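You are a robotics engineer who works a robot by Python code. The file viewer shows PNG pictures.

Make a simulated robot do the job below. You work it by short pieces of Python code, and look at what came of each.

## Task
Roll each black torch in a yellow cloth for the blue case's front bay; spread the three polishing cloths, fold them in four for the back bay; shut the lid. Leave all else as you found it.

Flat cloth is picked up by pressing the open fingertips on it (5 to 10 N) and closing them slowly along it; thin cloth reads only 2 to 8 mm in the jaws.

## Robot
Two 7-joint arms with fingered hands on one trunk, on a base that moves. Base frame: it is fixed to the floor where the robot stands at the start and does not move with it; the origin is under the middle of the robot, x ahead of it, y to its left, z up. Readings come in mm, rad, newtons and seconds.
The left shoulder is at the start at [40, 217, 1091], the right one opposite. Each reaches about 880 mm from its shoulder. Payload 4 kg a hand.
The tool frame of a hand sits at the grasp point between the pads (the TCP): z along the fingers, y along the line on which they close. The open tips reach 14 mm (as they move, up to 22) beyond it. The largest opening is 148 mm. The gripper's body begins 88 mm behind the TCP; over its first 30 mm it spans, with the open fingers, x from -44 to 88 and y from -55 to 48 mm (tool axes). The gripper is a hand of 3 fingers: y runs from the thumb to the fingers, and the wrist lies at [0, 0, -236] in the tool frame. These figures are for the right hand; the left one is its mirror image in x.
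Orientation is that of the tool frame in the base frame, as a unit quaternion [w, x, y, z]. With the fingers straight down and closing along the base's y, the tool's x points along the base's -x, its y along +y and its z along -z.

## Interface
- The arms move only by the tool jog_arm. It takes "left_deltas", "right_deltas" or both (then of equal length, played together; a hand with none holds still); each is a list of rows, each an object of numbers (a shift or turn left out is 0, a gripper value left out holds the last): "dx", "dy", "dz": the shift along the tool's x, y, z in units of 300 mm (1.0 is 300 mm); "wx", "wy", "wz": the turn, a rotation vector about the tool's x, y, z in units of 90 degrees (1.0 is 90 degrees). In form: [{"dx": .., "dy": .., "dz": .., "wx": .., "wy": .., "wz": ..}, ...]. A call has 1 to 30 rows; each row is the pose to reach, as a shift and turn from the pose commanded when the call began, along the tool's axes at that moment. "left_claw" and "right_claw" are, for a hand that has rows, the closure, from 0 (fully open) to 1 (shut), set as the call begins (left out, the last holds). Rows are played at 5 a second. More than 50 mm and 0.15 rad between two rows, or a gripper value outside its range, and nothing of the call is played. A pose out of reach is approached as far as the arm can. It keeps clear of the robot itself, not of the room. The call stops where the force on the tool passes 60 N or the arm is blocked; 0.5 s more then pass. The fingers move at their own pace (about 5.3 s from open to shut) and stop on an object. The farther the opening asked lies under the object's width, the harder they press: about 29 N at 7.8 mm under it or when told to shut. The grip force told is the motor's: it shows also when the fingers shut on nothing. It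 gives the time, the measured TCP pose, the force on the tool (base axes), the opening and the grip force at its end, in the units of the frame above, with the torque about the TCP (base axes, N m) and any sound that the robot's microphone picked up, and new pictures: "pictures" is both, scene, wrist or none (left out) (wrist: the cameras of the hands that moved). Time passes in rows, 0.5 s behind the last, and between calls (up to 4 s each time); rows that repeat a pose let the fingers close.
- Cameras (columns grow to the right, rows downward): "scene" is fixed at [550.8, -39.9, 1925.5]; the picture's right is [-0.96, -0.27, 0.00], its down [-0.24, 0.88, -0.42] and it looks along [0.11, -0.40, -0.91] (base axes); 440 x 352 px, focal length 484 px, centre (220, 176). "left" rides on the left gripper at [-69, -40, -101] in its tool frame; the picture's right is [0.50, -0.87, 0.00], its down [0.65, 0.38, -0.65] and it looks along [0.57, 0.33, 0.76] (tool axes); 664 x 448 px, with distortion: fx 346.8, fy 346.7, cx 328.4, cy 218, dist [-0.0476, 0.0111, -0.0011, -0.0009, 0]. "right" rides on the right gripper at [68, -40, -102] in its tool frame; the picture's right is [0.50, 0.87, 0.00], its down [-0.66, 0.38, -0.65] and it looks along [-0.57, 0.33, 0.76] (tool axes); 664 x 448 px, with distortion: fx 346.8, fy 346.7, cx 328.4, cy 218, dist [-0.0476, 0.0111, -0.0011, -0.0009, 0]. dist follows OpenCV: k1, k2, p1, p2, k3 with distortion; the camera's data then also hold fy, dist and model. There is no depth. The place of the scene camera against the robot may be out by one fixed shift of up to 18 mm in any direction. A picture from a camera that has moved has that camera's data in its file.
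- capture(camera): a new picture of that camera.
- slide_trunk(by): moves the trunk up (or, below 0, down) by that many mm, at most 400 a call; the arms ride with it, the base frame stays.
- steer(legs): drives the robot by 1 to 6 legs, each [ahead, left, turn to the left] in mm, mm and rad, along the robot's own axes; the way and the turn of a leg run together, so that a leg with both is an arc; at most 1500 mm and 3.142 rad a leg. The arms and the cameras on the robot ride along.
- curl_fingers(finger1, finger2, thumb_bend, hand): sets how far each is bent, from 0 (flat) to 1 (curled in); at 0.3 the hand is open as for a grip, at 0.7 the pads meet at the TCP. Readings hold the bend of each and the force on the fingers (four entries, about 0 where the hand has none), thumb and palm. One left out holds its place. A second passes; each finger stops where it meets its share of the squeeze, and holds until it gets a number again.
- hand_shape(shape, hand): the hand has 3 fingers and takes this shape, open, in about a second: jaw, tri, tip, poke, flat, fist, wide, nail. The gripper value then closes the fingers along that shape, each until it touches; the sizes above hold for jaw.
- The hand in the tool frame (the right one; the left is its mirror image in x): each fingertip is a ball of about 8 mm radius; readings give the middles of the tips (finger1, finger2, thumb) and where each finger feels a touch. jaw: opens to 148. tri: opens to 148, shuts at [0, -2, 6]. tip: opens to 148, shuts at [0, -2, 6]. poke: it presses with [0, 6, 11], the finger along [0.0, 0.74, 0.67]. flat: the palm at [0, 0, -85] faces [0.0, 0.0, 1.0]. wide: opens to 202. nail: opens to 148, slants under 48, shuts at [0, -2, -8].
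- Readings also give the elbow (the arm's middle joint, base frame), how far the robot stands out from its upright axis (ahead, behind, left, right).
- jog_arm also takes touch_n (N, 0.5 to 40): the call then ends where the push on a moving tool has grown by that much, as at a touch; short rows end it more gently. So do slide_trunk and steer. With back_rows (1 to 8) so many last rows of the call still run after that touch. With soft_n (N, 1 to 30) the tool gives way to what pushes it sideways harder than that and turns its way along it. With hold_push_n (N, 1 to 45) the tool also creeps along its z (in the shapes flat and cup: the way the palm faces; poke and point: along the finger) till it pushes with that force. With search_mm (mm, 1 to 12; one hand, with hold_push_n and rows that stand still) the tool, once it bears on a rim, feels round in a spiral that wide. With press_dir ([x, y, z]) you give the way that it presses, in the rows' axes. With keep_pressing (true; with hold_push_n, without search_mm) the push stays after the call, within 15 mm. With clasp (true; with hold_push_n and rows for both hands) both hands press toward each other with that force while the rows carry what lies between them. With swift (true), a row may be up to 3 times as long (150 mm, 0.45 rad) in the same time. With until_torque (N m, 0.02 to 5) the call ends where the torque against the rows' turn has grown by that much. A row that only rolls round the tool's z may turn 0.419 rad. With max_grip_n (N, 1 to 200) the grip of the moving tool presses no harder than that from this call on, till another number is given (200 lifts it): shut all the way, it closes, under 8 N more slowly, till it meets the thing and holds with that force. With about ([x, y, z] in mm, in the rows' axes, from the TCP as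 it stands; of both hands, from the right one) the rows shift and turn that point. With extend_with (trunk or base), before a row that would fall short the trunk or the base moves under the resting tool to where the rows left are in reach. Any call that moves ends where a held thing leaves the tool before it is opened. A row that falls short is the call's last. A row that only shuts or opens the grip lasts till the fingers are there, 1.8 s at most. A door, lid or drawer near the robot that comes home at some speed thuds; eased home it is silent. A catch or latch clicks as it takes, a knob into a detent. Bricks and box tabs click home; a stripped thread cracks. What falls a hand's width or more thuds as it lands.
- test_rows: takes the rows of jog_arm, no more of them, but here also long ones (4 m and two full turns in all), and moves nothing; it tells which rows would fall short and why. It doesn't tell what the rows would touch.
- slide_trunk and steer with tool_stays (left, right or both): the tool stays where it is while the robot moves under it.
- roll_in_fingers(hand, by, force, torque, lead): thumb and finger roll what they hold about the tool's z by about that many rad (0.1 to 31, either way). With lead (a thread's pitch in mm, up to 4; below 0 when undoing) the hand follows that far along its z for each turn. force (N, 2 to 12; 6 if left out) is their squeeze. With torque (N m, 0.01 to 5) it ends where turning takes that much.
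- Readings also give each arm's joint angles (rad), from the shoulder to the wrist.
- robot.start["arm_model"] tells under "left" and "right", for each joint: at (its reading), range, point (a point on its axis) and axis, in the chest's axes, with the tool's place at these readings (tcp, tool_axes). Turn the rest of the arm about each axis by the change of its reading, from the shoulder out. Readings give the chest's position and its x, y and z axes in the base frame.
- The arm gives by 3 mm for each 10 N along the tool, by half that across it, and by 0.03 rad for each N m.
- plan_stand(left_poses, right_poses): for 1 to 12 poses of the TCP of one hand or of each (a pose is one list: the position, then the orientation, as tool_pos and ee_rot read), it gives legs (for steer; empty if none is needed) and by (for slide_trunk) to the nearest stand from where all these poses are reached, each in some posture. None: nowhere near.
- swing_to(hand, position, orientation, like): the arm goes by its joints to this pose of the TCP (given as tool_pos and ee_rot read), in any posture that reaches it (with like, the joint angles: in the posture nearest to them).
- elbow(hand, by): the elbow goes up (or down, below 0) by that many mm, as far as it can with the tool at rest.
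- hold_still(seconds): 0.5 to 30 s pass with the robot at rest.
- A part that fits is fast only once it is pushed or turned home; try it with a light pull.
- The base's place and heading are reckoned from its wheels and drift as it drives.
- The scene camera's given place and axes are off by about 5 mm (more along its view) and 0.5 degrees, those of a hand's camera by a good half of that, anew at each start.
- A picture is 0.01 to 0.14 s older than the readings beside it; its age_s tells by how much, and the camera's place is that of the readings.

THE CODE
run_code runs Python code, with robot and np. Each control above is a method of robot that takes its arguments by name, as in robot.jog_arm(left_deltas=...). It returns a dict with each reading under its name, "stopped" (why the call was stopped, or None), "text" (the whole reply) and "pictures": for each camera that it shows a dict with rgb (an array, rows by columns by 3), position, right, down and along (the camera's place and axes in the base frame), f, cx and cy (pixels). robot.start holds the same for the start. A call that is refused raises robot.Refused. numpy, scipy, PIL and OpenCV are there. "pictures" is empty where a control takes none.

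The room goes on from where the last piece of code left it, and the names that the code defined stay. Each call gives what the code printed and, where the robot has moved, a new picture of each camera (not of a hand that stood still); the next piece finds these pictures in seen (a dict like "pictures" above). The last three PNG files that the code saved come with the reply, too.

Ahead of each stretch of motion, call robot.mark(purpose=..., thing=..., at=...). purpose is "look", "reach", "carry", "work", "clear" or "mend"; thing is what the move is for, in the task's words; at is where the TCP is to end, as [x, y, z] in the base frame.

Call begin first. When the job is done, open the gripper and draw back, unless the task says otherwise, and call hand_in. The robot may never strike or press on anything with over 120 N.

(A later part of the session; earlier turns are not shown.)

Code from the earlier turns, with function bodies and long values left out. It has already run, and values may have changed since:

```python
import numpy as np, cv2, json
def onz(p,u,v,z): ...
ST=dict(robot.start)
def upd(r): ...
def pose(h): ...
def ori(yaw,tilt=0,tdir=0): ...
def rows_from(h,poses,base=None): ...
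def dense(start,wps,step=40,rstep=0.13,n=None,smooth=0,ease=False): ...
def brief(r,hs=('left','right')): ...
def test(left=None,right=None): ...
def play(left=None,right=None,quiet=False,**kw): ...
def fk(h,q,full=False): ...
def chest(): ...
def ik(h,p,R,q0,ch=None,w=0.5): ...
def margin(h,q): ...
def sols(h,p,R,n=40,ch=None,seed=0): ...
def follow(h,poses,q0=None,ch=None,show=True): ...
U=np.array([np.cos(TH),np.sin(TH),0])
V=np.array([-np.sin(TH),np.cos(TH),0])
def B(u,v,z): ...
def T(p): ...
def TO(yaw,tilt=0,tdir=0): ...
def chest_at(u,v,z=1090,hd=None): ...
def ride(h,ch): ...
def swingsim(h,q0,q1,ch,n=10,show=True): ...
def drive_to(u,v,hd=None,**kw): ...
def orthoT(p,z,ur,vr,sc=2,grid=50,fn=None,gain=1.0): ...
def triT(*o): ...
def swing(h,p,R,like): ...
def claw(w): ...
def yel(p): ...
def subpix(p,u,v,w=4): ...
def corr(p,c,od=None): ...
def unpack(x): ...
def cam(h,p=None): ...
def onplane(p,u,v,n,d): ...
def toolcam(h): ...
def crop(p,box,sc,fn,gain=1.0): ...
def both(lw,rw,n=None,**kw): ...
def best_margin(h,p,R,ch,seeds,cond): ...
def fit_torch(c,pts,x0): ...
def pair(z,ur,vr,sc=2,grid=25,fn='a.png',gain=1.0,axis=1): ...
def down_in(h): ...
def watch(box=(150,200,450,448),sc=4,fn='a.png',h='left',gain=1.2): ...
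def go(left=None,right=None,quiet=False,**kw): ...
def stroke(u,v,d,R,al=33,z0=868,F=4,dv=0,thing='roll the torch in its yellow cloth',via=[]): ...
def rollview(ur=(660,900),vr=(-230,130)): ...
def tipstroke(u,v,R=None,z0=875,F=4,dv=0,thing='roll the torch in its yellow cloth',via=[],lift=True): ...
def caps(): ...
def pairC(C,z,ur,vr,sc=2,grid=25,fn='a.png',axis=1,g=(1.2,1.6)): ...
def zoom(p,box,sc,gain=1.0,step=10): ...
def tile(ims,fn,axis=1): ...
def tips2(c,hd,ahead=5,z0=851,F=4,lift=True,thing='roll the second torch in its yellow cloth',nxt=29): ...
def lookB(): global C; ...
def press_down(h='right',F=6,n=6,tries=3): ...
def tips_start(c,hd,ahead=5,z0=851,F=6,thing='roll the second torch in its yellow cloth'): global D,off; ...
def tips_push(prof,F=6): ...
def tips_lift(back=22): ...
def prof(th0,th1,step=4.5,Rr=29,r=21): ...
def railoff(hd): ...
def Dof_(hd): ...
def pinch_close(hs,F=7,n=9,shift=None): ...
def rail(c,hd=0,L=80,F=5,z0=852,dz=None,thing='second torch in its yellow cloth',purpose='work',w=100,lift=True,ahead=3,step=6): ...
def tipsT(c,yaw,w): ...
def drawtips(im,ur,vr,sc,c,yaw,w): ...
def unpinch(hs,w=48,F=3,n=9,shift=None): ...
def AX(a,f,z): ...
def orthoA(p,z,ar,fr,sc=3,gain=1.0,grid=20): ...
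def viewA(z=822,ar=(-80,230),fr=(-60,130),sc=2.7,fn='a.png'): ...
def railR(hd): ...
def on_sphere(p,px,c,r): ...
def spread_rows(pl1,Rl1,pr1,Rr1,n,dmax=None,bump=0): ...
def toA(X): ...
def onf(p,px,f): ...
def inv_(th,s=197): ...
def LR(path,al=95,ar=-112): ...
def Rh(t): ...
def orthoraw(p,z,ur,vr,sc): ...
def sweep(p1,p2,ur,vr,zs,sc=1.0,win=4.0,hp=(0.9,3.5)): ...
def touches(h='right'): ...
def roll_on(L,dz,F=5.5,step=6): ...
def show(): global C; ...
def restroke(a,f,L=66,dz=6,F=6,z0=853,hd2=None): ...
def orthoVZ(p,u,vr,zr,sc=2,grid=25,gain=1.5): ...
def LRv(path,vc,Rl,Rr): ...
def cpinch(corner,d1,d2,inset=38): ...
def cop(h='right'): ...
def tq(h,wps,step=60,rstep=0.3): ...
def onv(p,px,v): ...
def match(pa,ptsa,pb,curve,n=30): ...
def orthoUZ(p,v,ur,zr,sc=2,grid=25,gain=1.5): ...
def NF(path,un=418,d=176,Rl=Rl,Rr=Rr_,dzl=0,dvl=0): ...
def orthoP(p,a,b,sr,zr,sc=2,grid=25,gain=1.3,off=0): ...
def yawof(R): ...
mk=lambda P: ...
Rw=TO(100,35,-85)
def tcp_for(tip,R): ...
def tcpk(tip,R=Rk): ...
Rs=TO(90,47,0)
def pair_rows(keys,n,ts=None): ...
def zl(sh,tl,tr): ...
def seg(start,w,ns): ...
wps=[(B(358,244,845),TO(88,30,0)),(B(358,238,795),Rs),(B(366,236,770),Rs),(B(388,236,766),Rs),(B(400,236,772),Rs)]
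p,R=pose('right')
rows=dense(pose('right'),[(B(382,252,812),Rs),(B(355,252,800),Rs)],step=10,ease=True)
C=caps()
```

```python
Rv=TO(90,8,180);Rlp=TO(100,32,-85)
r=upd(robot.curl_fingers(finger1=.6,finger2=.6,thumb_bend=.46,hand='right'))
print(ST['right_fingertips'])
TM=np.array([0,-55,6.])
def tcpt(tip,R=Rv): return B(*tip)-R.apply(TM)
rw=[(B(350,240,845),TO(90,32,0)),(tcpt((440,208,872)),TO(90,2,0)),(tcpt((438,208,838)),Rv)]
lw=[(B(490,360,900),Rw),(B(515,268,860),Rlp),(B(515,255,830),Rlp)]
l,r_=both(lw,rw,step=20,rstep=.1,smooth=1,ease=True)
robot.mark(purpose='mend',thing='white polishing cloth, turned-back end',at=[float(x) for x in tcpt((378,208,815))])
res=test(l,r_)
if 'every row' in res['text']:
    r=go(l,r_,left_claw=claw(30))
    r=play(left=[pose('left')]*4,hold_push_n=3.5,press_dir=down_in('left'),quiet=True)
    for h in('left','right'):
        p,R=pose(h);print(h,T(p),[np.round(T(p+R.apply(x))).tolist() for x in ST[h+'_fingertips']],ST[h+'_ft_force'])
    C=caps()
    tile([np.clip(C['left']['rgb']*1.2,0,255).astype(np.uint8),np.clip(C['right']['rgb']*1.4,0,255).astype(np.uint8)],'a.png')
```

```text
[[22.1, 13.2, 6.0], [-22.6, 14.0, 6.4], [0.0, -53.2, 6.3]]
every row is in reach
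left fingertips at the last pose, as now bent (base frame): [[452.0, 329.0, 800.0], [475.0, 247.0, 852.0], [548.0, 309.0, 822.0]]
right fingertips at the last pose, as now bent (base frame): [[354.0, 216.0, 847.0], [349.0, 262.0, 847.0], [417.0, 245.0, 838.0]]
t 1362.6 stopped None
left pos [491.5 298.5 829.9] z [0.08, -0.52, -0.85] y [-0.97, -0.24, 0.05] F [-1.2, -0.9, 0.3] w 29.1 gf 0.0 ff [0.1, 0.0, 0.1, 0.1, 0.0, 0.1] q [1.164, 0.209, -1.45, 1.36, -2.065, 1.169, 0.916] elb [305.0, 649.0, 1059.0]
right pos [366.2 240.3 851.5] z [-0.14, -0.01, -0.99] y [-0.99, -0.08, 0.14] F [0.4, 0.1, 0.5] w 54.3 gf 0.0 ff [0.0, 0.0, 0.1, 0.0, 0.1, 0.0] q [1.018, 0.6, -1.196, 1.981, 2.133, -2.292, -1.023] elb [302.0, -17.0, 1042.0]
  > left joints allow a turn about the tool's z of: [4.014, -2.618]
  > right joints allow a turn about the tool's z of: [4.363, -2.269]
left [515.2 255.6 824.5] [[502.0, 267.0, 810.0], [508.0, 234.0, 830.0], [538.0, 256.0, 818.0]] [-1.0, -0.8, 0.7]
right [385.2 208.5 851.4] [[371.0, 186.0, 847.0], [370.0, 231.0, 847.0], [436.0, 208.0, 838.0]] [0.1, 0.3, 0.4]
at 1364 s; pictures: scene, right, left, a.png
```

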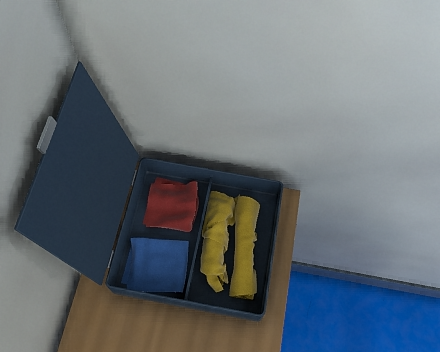

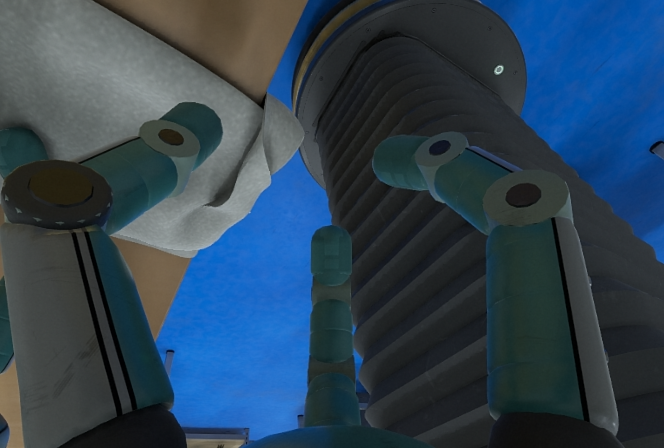

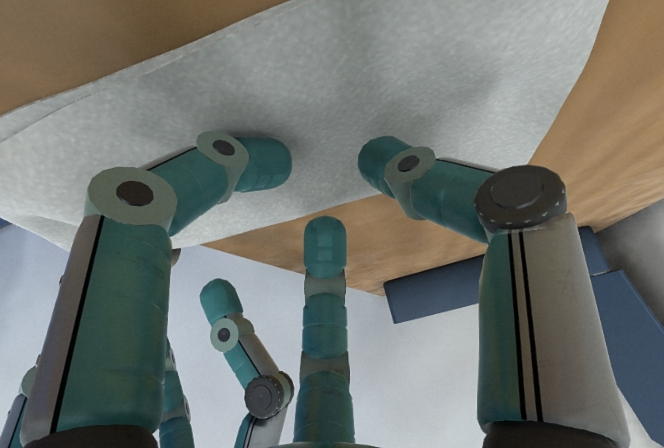

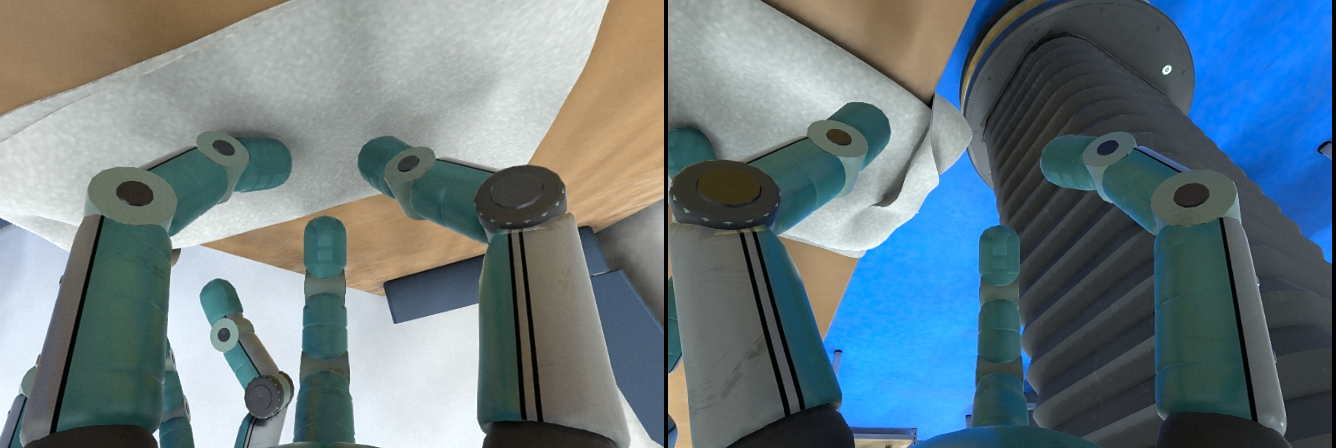

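```python
print([np.round(T(onz(C['right'],*px,816))).tolist() for px in[(266,96),(262,130),(270,170),(304,135),(210,205)]])
r=play(left=[pose('left')]*3,hold_push_n=4,press_dir=down_in('left'),quiet=True);print(T(pose('left')[0]),ST['left_ft_force'])
wps=[(tcpt(t),Rv) for t in[(434,211,818),(420,211,816),(404,211,814),(388,211,809),(368,211,806)]]
rows=dense(pose('right'),wps,step=9,ease=True)
if 'every row' in test(right=rows)['text']:
    r=go(right=rows)
C=caps()
tile([np.clip(C['left']['rgb']*1.2,0,255).astype(np.uint8),np.clip(C['right']['rgb']*1.4,0,255).astype(np.uint8)],'a.png')
```

```text
[[416.0, 196.0, 816.0], [412.0, 210.0, 816.0], [400.0, 228.0, 816.0], [395.0, 205.0, 816.0], [418.0, 260.0, 816.0]]
[515.3 256.2 822.7] [-0.8, -0.4, 3.9]
every row is in reach
right fingertips at the last pose, as now bent (base frame): [[283.0, 212.0, 816.0], [278.0, 258.0, 816.0], [345.0, 241.0, 807.0]]
t 1367.9 stopped None
right pos [294.5 237.  820. ] z [-0.14, -0.01, -0.99] y [-0.99, -0.08, 0.14] F [0.3, 0.5, 0.4] w 54.3 gf 0.2 ff [0.0, 0.1, 0.0, 0.1, 0.1, 0.1] q [0.902, 0.644, -1.251, 2.197, 2.019, -2.253, -0.885] elb [276.0, -32.0, 1013.0]
  > right joints allow a turn about the tool's z of: [4.014, -2.443]
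at 1368 s; pictures: scene, right, a.png
```

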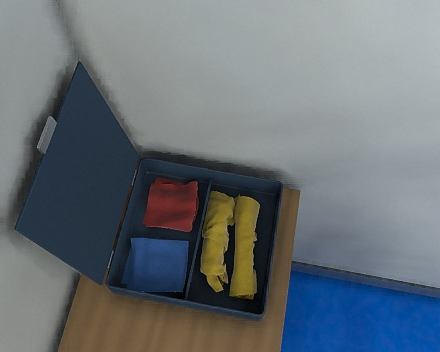

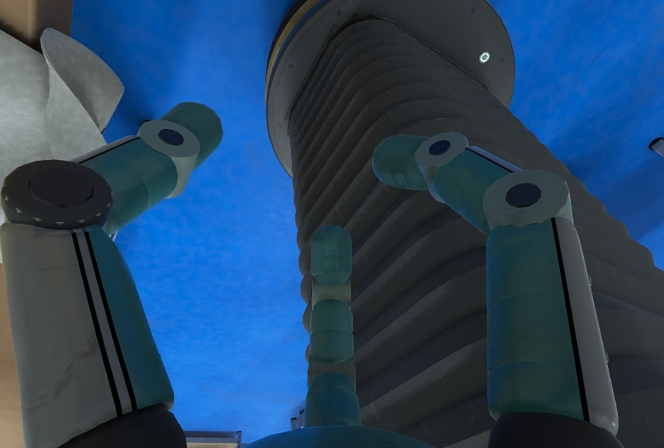

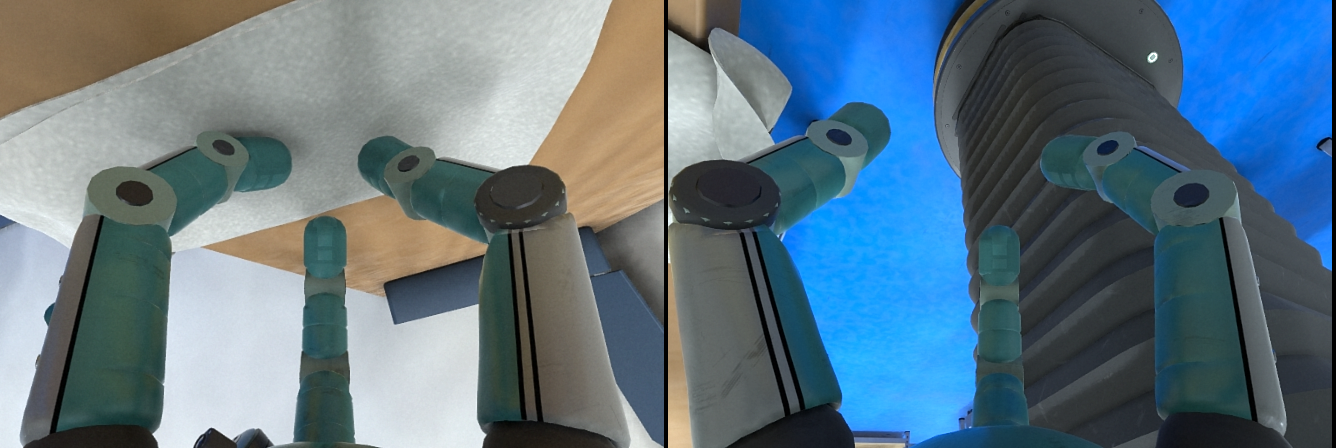

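```python
p,R=pose('left')
rows=[(p+U*s,R) for s in(4,11,19,27,35,42,47,50)]
robot.mark(purpose='mend',thing='white polishing cloth, turned-back end',at=[float(x) for x in rows[-1][0]])
r=play(left=rows,hold_push_n=4,press_dir=down_in('left'),quiet=True);print(T(pose('left')[0]),ST['left_ft_force'])
rw=[(tcpt((372,211,850)),Rv),(tcpt((440,208,862)),Rv)]
rows=dense(pose('right'),rw,step=22,smooth=1,ease=True)
if 'every row' in test(right=rows)['text']:
    r=go(right=rows,quiet=True)
C=caps()
tile([orthoT(C['right'],806,(370,560),(160,350),3.3,10,None,1.4),np.clip(C['right']['rgb']*1.4,0,255).astype(np.uint8)],'a.png')
```

```text
[565.1 255.5 825.5] [-2.5, -0.9, 3.5]
every row is in reach
right fingertips at the last pose, as now bent (base frame): [[356.0, 216.0, 871.0], [351.0, 261.0, 871.0], [418.0, 244.0, 862.0]]
at 1372 s; pictures: scene, right, left, a.png
```

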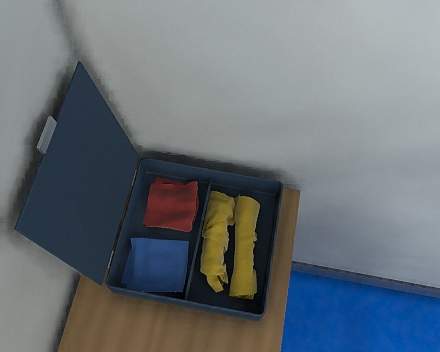

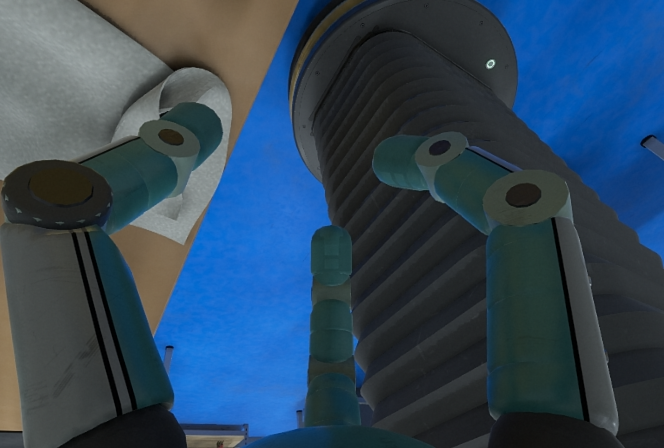

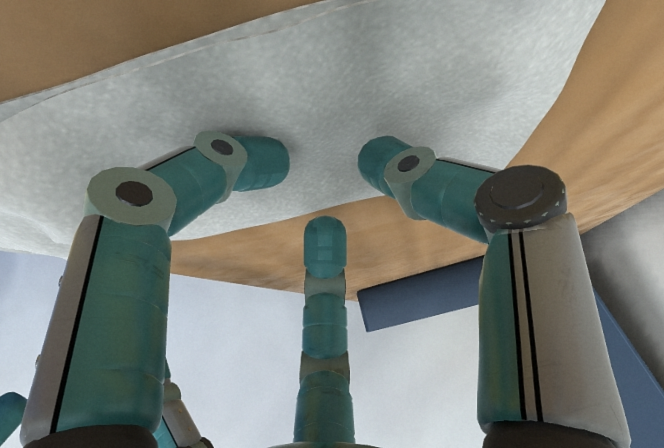

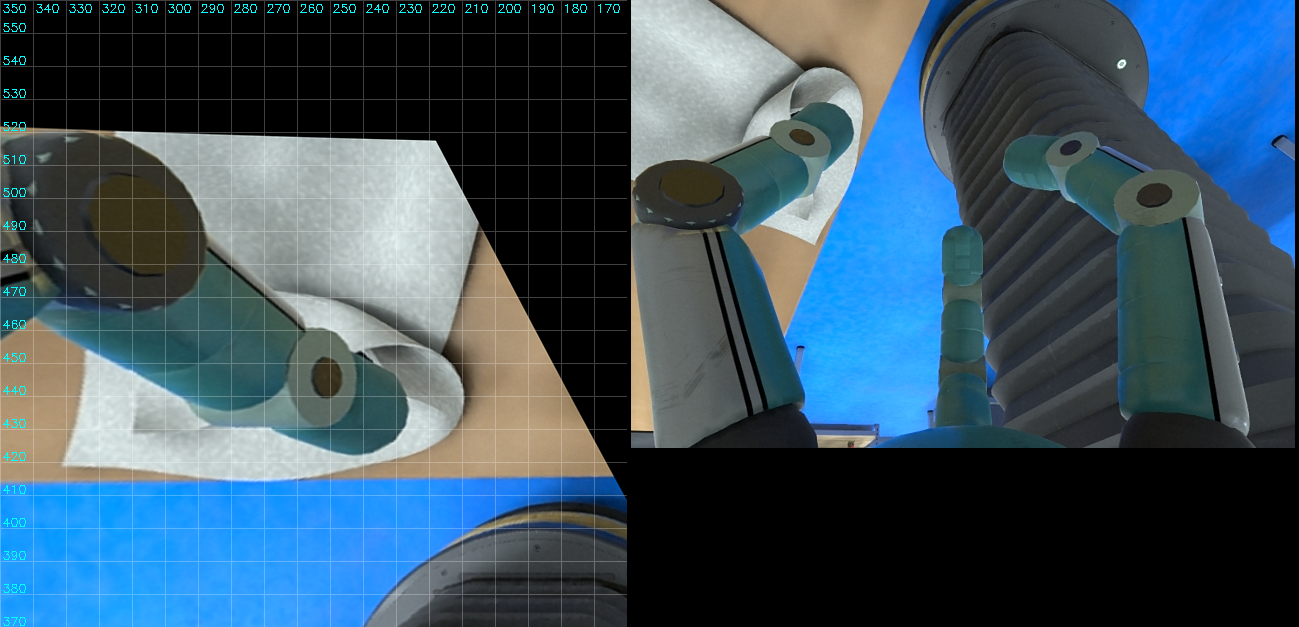

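```python
Cp=C
rows=dense(pose('right'),[(tcpt((470,228,858)),Rv),(tcpt((487,236,842)),Rv)],step=14,ease=True)
if 'every row' in test(right=rows)['text']:
    r=go(right=rows,quiet=True)
C=caps()
tile([orthoT(C['right'],812,(390,540),(180,350),3.8,10,None,1.3),zoom(C['right'],(160,40,420,330),2.3,1.4,20)],'a.png')
```

```text
every row is in reach
right fingertips at the last pose, as now bent (base frame): [[400.0, 248.0, 852.0], [395.0, 294.0, 852.0], [462.0, 277.0, 843.0]]
at 1374 s; pictures: scene, right, a.png
```

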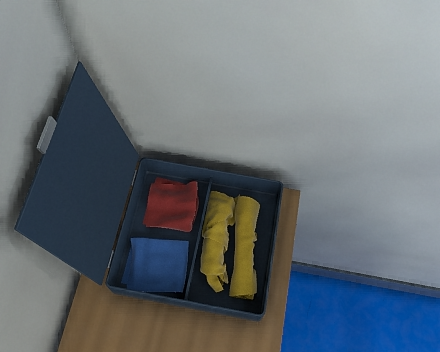

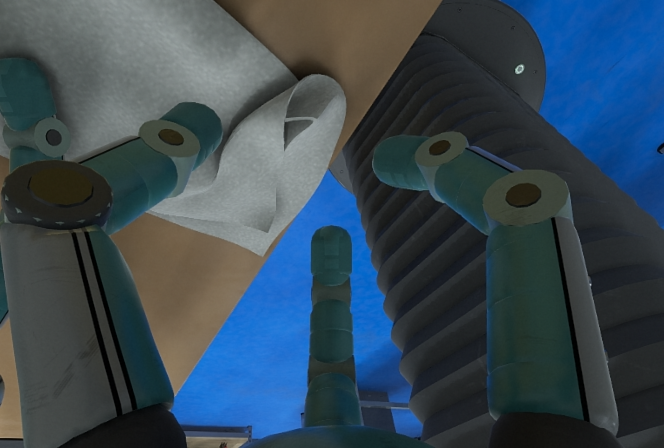

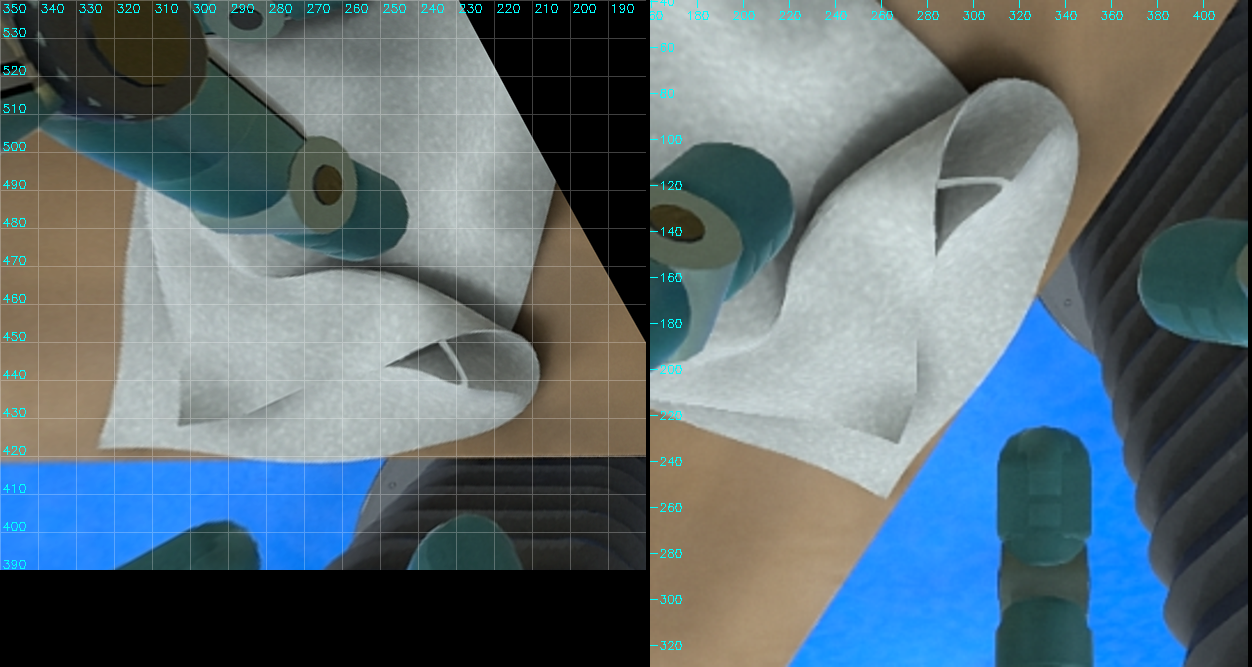

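```python
wps=[(tcpt(t),Rv) for t in[(482,222,822),(472,218,814.5),(450,217,814),(425,216,813),(402,215,812.5)]]
rows=dense(pose('right'),wps,step=9,ease=True)
if 'every row' in test(right=rows)['text']:
    r=go(right=rows)
print(ST['left_ft_force'])
C=caps()
tile([orthoT(C['right'],808,(370,520),(170,350),3.8,10,None,1.3),np.clip(C['right']['rgb']*1.4,0,255).astype(np.uint8)],'a.png')
```

```text
every row is in reach
right fingertips at the last pose, as now bent (base frame): [[317.0, 220.0, 822.0], [312.0, 266.0, 822.0], [379.0, 248.0, 813.0]]
t 1377.1 stopped None
right pos [329.1 243.6 825.6] z [-0.14, -0.01, -0.99] y [-0.99, -0.08, 0.14] F [0.5, 0.1, -0.1] w 54.3 gf 0.2 ff [0.0, 0.0, 0.0, 0.1, 0.0, 0.1] q [0.93, 0.607, -1.211, 2.079, 2.054, -2.274, -0.96] elb [286.0, -20.0, 1018.0]
  > right joints allow a turn about the tool's z of: [4.189, -2.269]
[-1.2, -1.2, 0.3]
at 1377 s; pictures: scene, right, a.png
```

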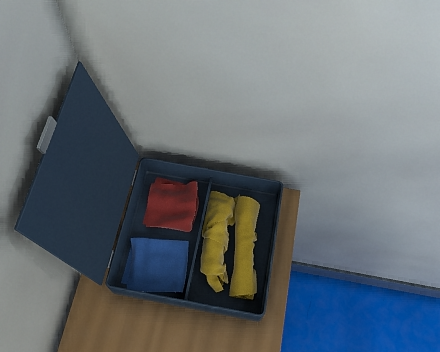

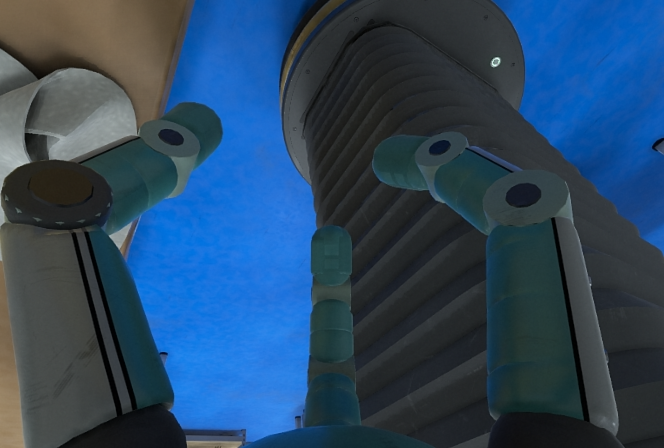

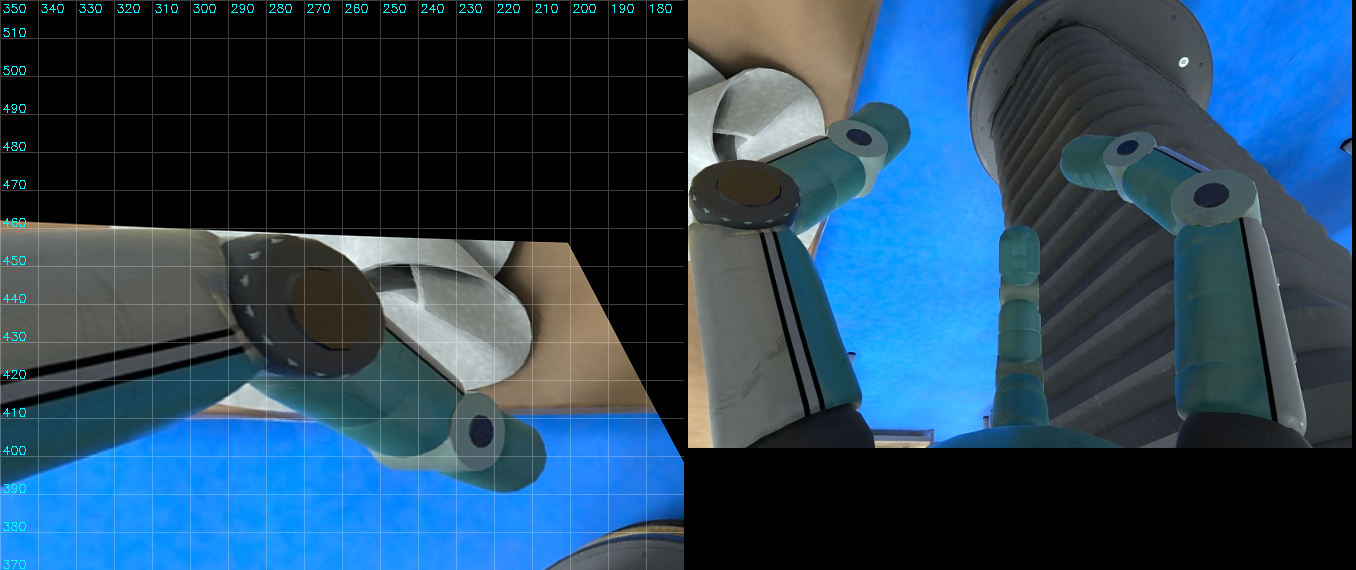

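```python
rows=dense(pose('right'),[(tcpt((404,222,840)),Rv),(tcpt((440,246,856)),Rv),(tcpt((468,252,850)),Rv)],step=18,smooth=1,ease=True)
if 'every row' in test(right=rows)['text']:
    r=go(right=rows,quiet=True)
C=caps()
tile([orthoT(C['right'],815,(390,540),(180,350),3.8,10,None,1.3),zoom(C['right'],(140,20,400,310),2.3,1.4,20)],'a.png')
```

```text
every row is in reach
right fingertips at the last pose, as now bent (base frame): [[380.0, 263.0, 860.0], [375.0, 308.0, 859.0], [442.0, 291.0, 850.0]]
at 1379 s; pictures: scene, right, a.png
```

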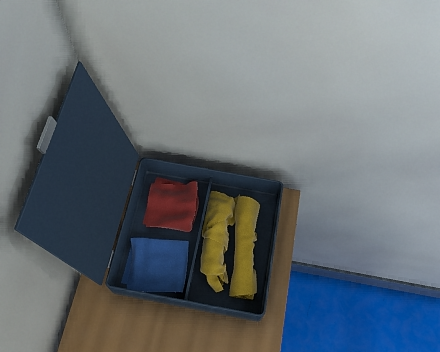

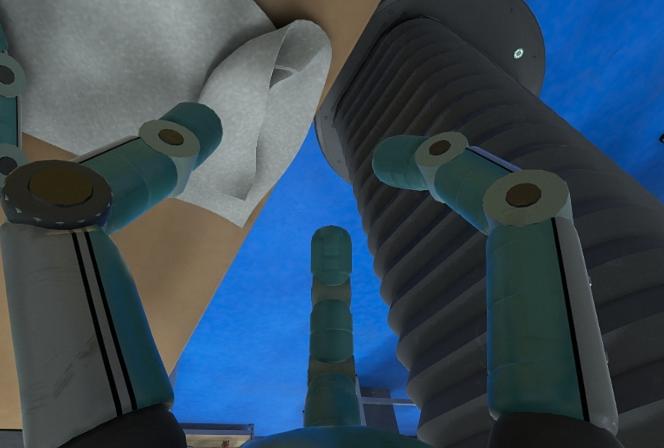

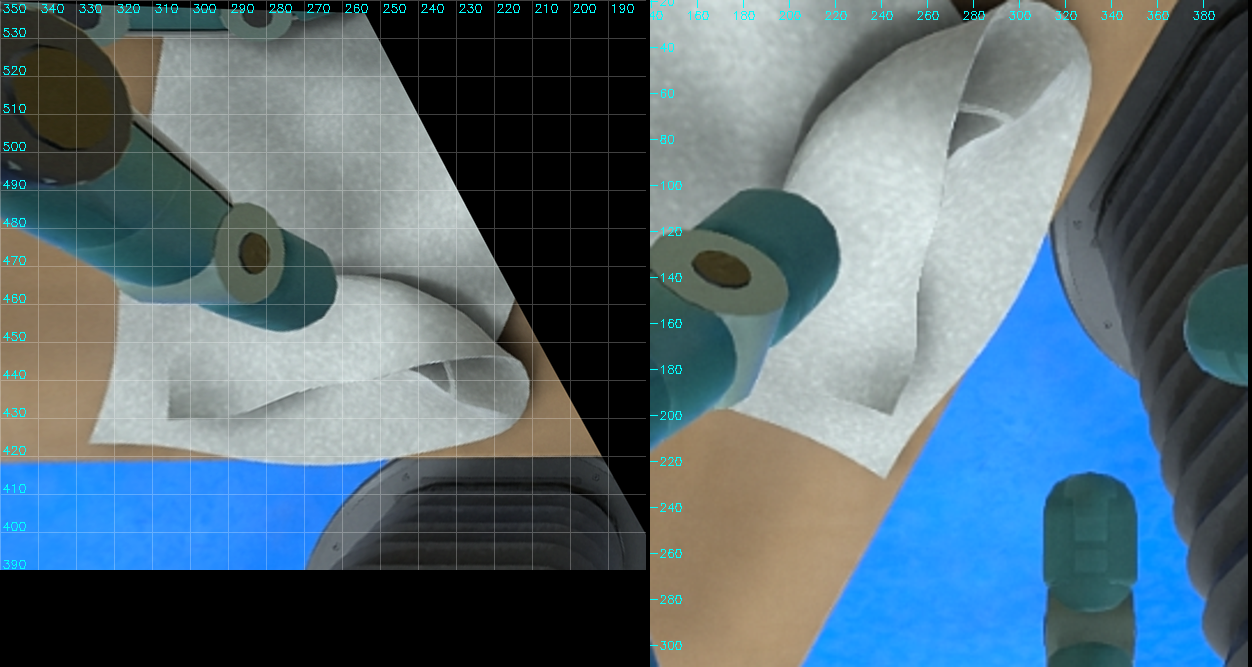

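```python
import inspect
C=caps()
from PIL import Image
Image.fromarray(C['left']['rgb']).save('l.png');Image.fromarray(C['right']['rgb']).save('r.png')
print(T(pose('left')[0]),T(pose('right')[0]))
```

```text
[565.1 255.6 824.8] [414.5 253.  864. ]
at 1379 s; pictures: l.png, r.png
```

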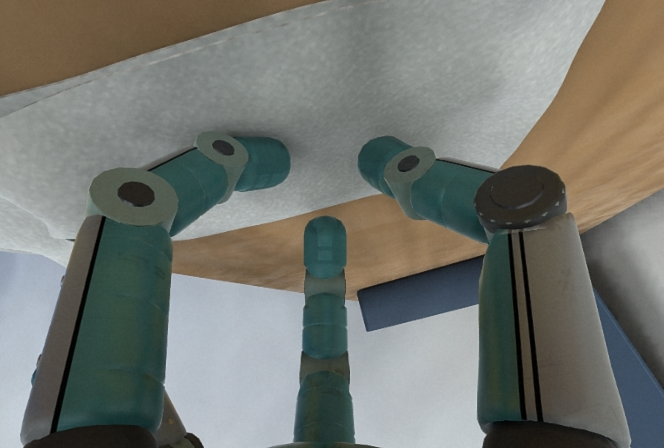

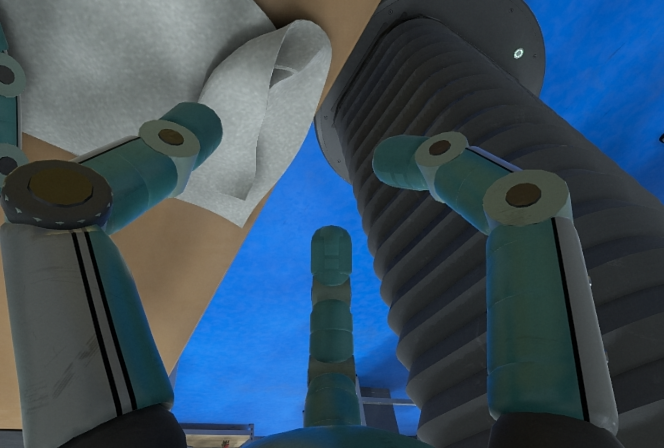

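```python
C=caps()
im=orthoT(C['right'],806,(390,560),(170,360),4,20,'a.png',1.3)
Image.fromarray(zoom(C['right'],(170,0,360,240),4,1.3,20) if False else cv2.resize(C['right']['rgb'][0:240,160:360],None,fx=4,fy=4,interpolation=cv2.INTER_CUBIC)).save('b.png')
print(ST['left_ft_force'],ST['right_ft_force'],TM)
print({k:v for k,v in ST.items() if 'tip' in k})
```

```text
[-1.1, -0.9, 0.2] [0.3, -0.6, 0.8] [  0. -55.   6.]
{'left_fingertips': [[-19.6, 11.0, 6.8], [19.5, 10.7, 6.4], [0.1, -22.7, 6.2]], 'right_fingertips': [[22.1, 13.2, 6.0], [-22.6, 14.0, 6.4], [0.1, -52.5, 6.6]]}
at 1379 s; pictures: a.png, b.png
```

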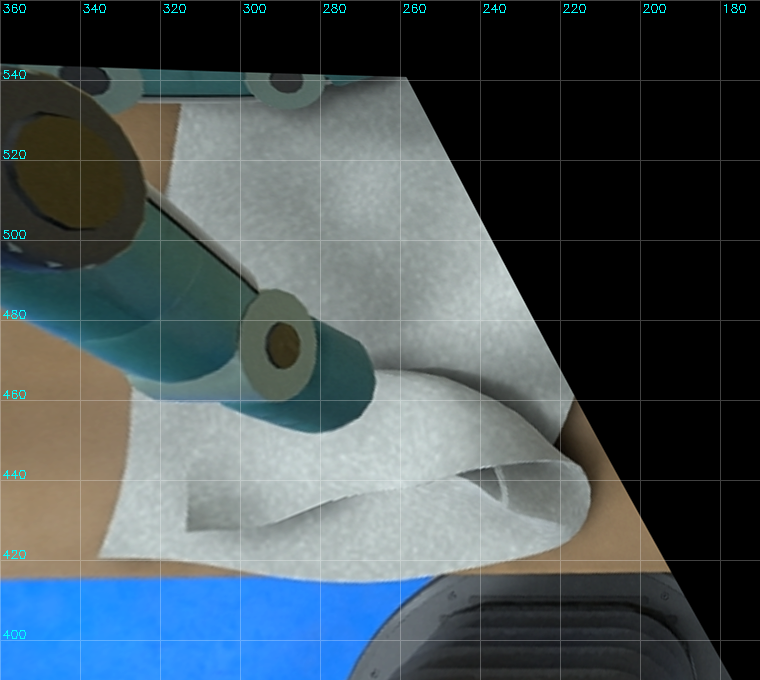

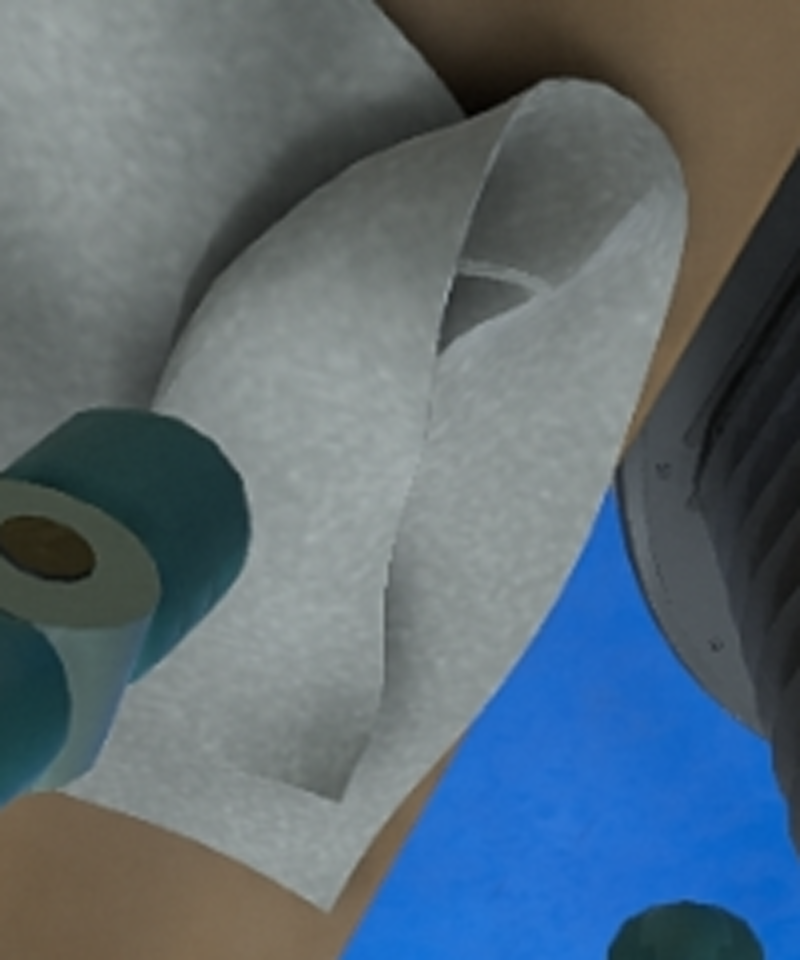

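```python
robot.mark(purpose='work',thing='white polishing cloth',at=pose('left')[0].tolist())
r=play(left=[pose('left')]*5,hold_push_n=5,press_dir=down_in('left'),keep_pressing=True)
tip=(452,250,818)
robot.mark(purpose='reach',thing='white polishing cloth',at=tcpt(tip).tolist())
r=go(right=dense(pose('right'),[(tcpt(tip),Rv)],step=14))
print(ST['left_ft_force'],ST['right_ft_force'])
```

```text
t 1380.5 stopped None
left pos [541.5 302.1 822.2] z [0.08, -0.52, -0.85] y [-0.97, -0.24, 0.05] F [-0.9, -0.9, 4.4] w 29.6 gf 0.1 ff [0.0, 0.0, 0.0, 0.0, 0.0, 0.0] q [1.185, 0.112, -1.424, 1.056, -1.943, 1.18, 0.668] elb [314.0, 614.0, 1065.0]
  > left joints allow a turn about the tool's z of: [3.665, -2.793]
t 1381.5 stopped None
right pos [375.8 282.6 831.8] z [-0.14, -0.02, -0.99] y [-0.99, -0.09, 0.14] F [0.7, 0.0, 0.9] w 54.3 gf 0.1 ff [0.0, 0.0, 0.0, 0.0, 0.0, 0.0] q [1.0, 0.473, -1.21, 1.864, 2.073, -2.302, -1.025] elb [313.0, 26.0, 1025.0]
  > right joints allow a turn about the tool's z of: [4.363, -2.269]
[-0.7, -1.3, 6.1] [0.7, 0.0, 0.9]
at 1382 s; pictures: scene, right
```

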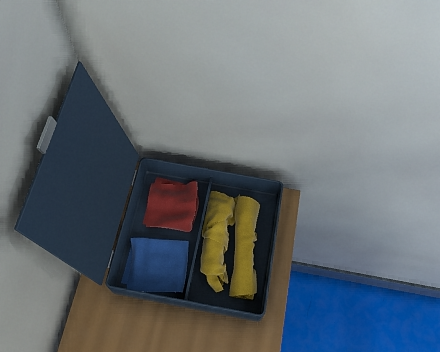

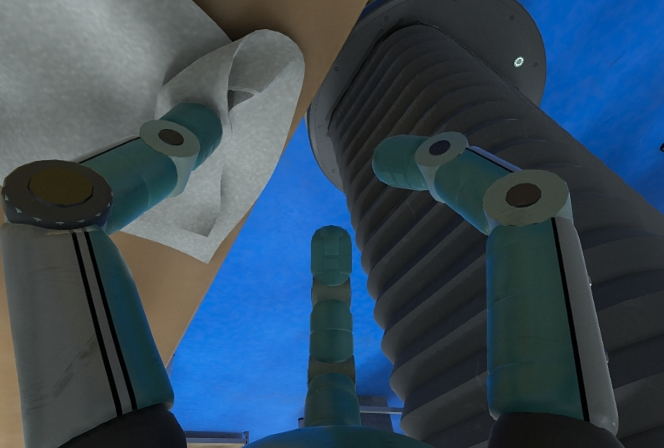

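```python
robot.mark(purpose='work',thing='white polishing cloth',at=tcpt((424,250,809)).tolist())
r=play(right=[(tcpt((451,250,814)),Rv)]*4,hold_push_n=3.5,press_dir=down_in('right'))
print(T(pose('right')[0]+pose('right')[1].apply(TM)),ST['left_ft_force'],ST['right_ft_force'])
p,R=pose('right')
rows=dense((p,R),[(p-U*26,R)],step=5)
r=play(right=rows,hold_push_n=3.5,press_dir=down_in('right'))
print(T(pose('right')[0]+pose('right')[1].apply(TM)),ST['left_ft_force'],ST['right_ft_force'])
C=caps()
im=orthoT(C['right'],806,(370,540),(170,360),4,20,'a.png',1.3)
```

```text
t 1382.6 stopped None
right pos [374.8 283.1 827.4] z [-0.14, -0.01, -0.99] y [-0.99, -0.08, 0.14] F [0.4, -0.2, 0.5] w 54.3 gf 0.1 ff [0.0, 0.0, 0.1, 0.0, 0.1, 0.0] q [0.984, 0.475, -1.201, 1.862, 2.058, -2.29, -1.033] elb [310.0, 25.0, 1020.0]
  > right joints allow a turn about the tool's z of: [4.363, -2.269]
[451.1 250.2 813.8] [-0.2, -1.6, 6.0] [0.4, -0.2, 0.5]
t 1384.4 stopped None
right pos [349.2 280.7 822.4] z [-0.13, -0.01, -0.99] y [-0.99, -0.08, 0.13] F [1.7, 0.5, 2.5] w 54.9 gf 0.1 ff [0.0, 0.1, 0.0, 0.0, 0.1, 0.0] q [0.963, 0.501, -1.23, 1.958, 2.035, -2.269, -0.974] elb [304.0, 16.0, 1016.0]
  > right joints allow a turn about the tool's z of: [4.189, -2.269]
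[425.5 249.9 809.1] [-1.1, -0.7, 6.0] [1.7, 0.5, 2.5]
at 1384 s; pictures: scene, right, a.png
```

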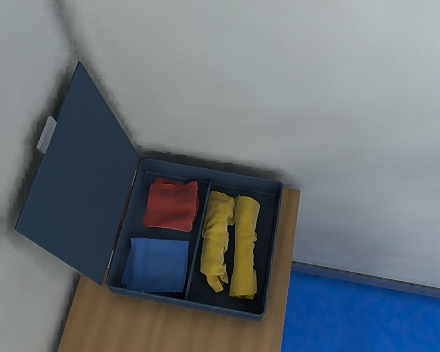

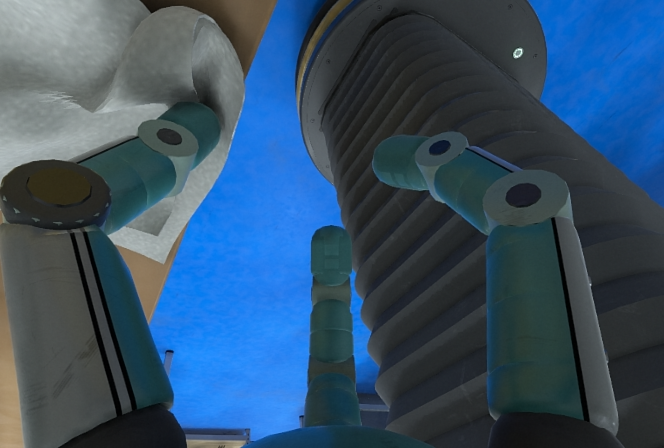

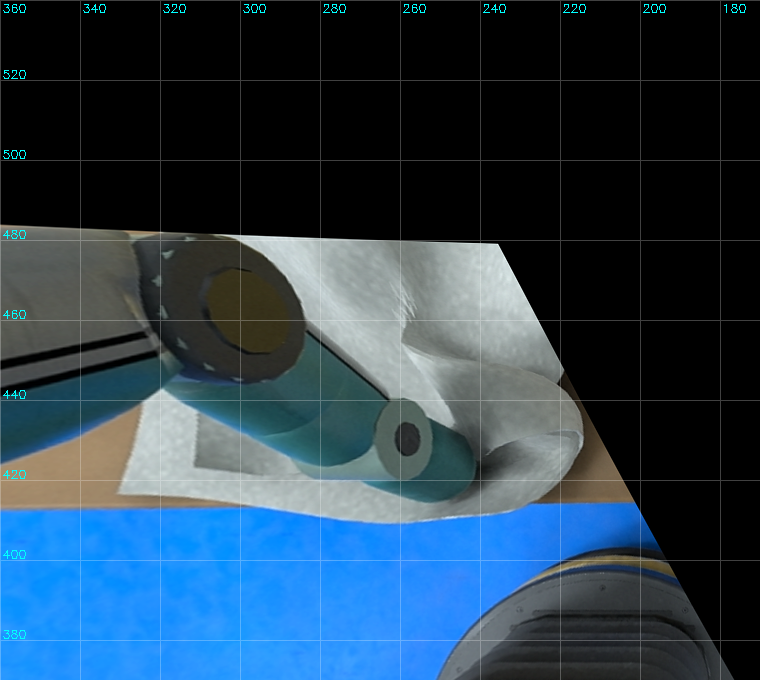

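```python
robot.mark(purpose='reach',thing='white polishing cloth',at=tcpt((446,232,846)).tolist())
r=go(right=dense(pose('right'),[(tcpt((425,250,830)),Rv),(tcpt((446,236,848)),Rv)],step=14,smooth=1))
C=caps()
im=orthoT(C['right'],808,(370,540),(170,360),4,20,'a.png',1.3)
Image.fromarray(cv2.resize(C['right']['rgb'][0:300,100:400],None,fx=3,fy=3,interpolation=cv2.INTER_CUBIC)).save('b.png')
print(ST['left_ft_force'])
```

```text
t 1385.8 stopped None
right pos [370.8 268.4 860.3] z [-0.15, -0.01, -0.99] y [-0.99, -0.08, 0.15] F [0.2, -0.3, 0.3] w 54.3 gf 0.1 ff [0.0, 0.1, 0.1, 0.0, 0.0, 0.0] q [1.079, 0.531, -1.237, 1.93, 2.162, -2.278, -0.993] elb [319.0, 8.0, 1051.1]
  > right joints allow a turn about the tool's z of: [4.363, -2.269]
[-1.6, -1.4, 4.5]
at 1386 s; pictures: scene, right, a.png, b.png
```

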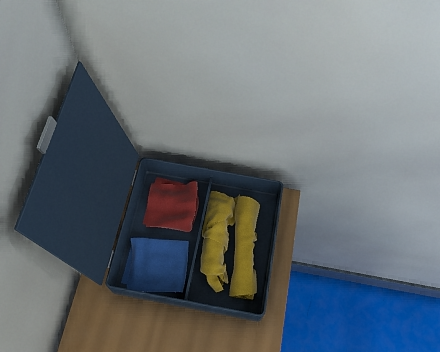

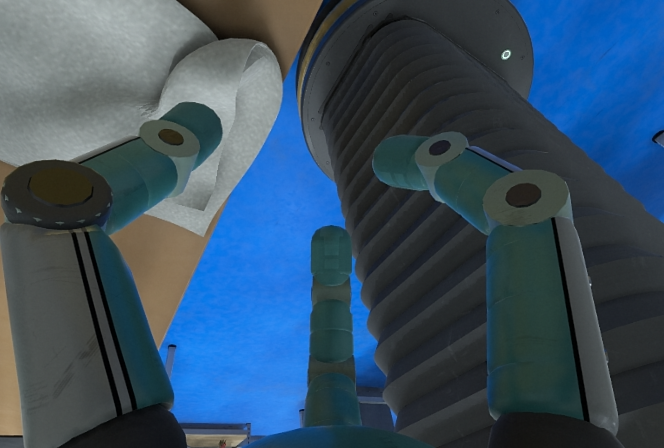

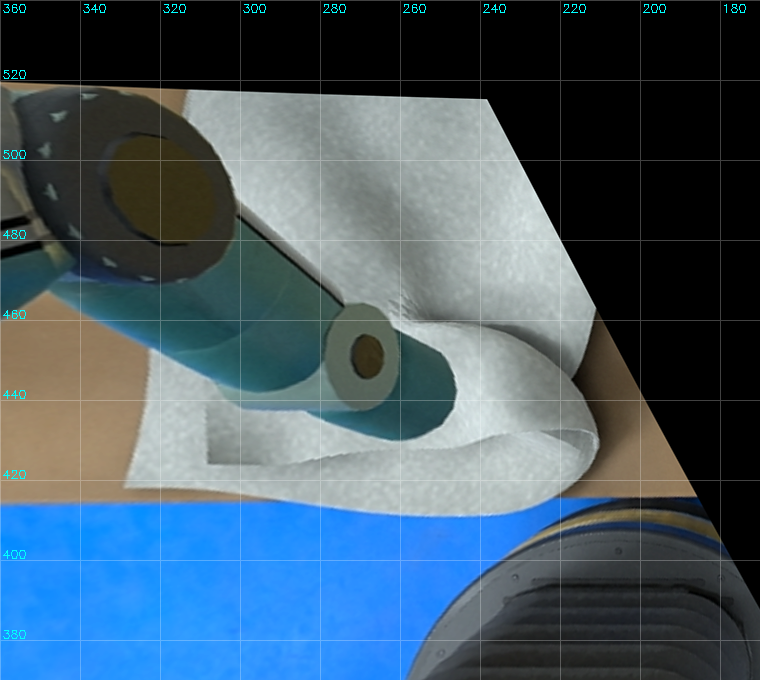

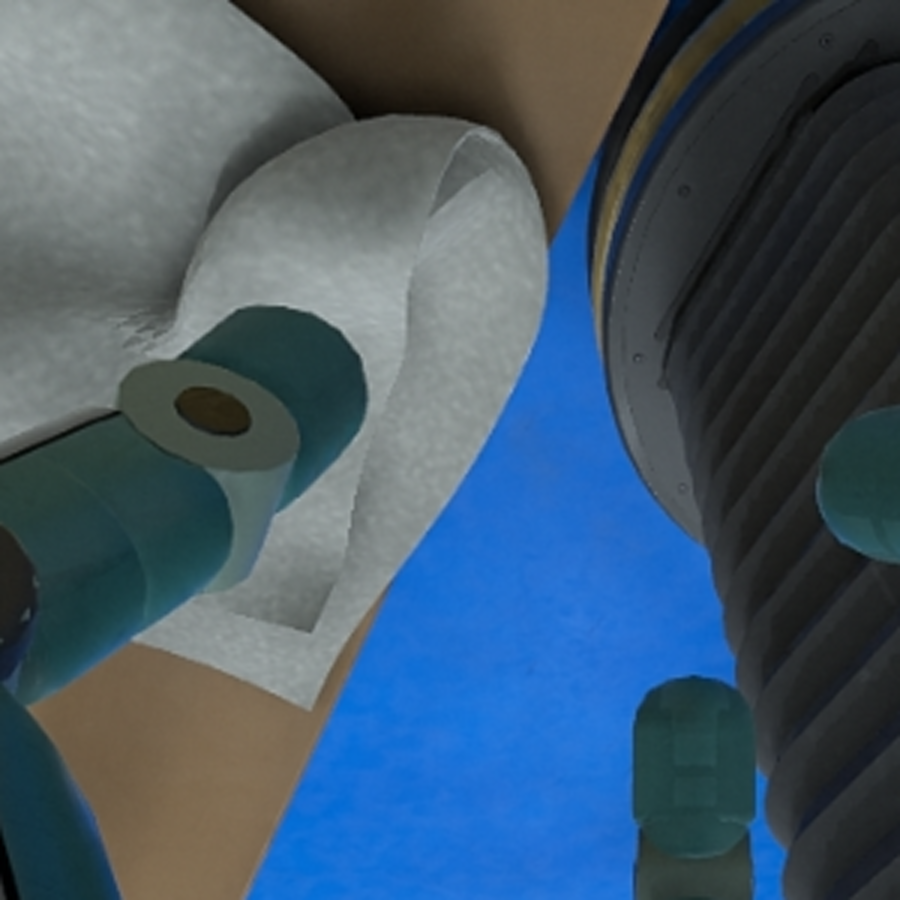

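```python
robot.mark(purpose='reach',thing='white polishing cloth',at=tcpt((444,229,812)).tolist())
r=go(right=dense(pose('right'),[(tcpt((445,230,826)),Rv),(tcpt((445,230,812)),Rv)],step=10))
robot.mark(purpose='work',thing='white polishing cloth',at=tcpt((418,226,809)).tolist())
r=play(right=[pose('right')]*3,hold_push_n=4,press_dir=down_in('right'))
print(T(pose('right')[0]+pose('right')[1].apply(TM)),ST['left_ft_force'],ST['right_ft_force'])
p,R=pose('right')
rows=dense((p,R),[(p-U*27-V*4,R)],step=4.5)
r=play(right=rows,hold_push_n=4,press_dir=down_in('right'))
print(T(pose('right')[0]+pose('right')[1].apply(TM)),ST['left_ft_force'],ST['right_ft_force'])
C=caps()
im=orthoT(C['right'],806,(370,540),(170,360),4,20,'a.png',1.3)
```

```text
t 1387.2 stopped None
right pos [370.4 262.5 825.8] z [-0.14, -0.02, -0.99] y [-0.99, -0.09, 0.14] F [0.0, -0.3, 1.0] w 54.3 gf 0.1 ff [0.0, 0.0, 0.1, 0.0, 0.0, 0.0] q [0.97, 0.527, -1.196, 1.904, 2.056, -2.288, -1.056] elb [303.0, 7.0, 1021.0]
  > right joints allow a turn about the tool's z of: [4.363, -2.269]
t 1388.1 stopped None
right pos [370.7 262.4 823.3] z [-0.14, -0.02, -0.99] y [-0.99, -0.09, 0.14] F [0.1, -0.3, 0.6] w 54.1 gf 0.0 ff [0.0, 0.0, 0.1, 0.0, 0.0, 0.1] q [0.963, 0.525, -1.194, 1.899, 2.047, -2.286, -1.061] elb [302.0, 8.0, 1019.0]
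  > right joints allow a turn about the tool's z of: [4.363, -2.269]
[445.3 230.2 809.7] [-2.2, -0.7, 5.3] [0.1, -0.3, 0.6]
t 1389.9 stopped None
right pos [345.4 256.3 822.1] z [-0.13, -0.02, -0.99] y [-0.99, -0.09, 0.13] F [2.4, 1.1, 3.4] w 55.9 gf 0.1 ff [0.0, 0.0, 0.0, 0.1, 0.0, 0.0] q [0.948, 0.564, -1.222, 2.005, 2.032, -2.267, -1.0] elb [295.0, -5.0, 1018.0]
  > right joints allow a turn about the tool's z of: [4.189, -2.269]
[419.7 226.3 809.1] [-1.6, -1.1, 4.8] [2.4, 1.1, 3.4]
at 1390 s; pictures: scene, right, a.png
```

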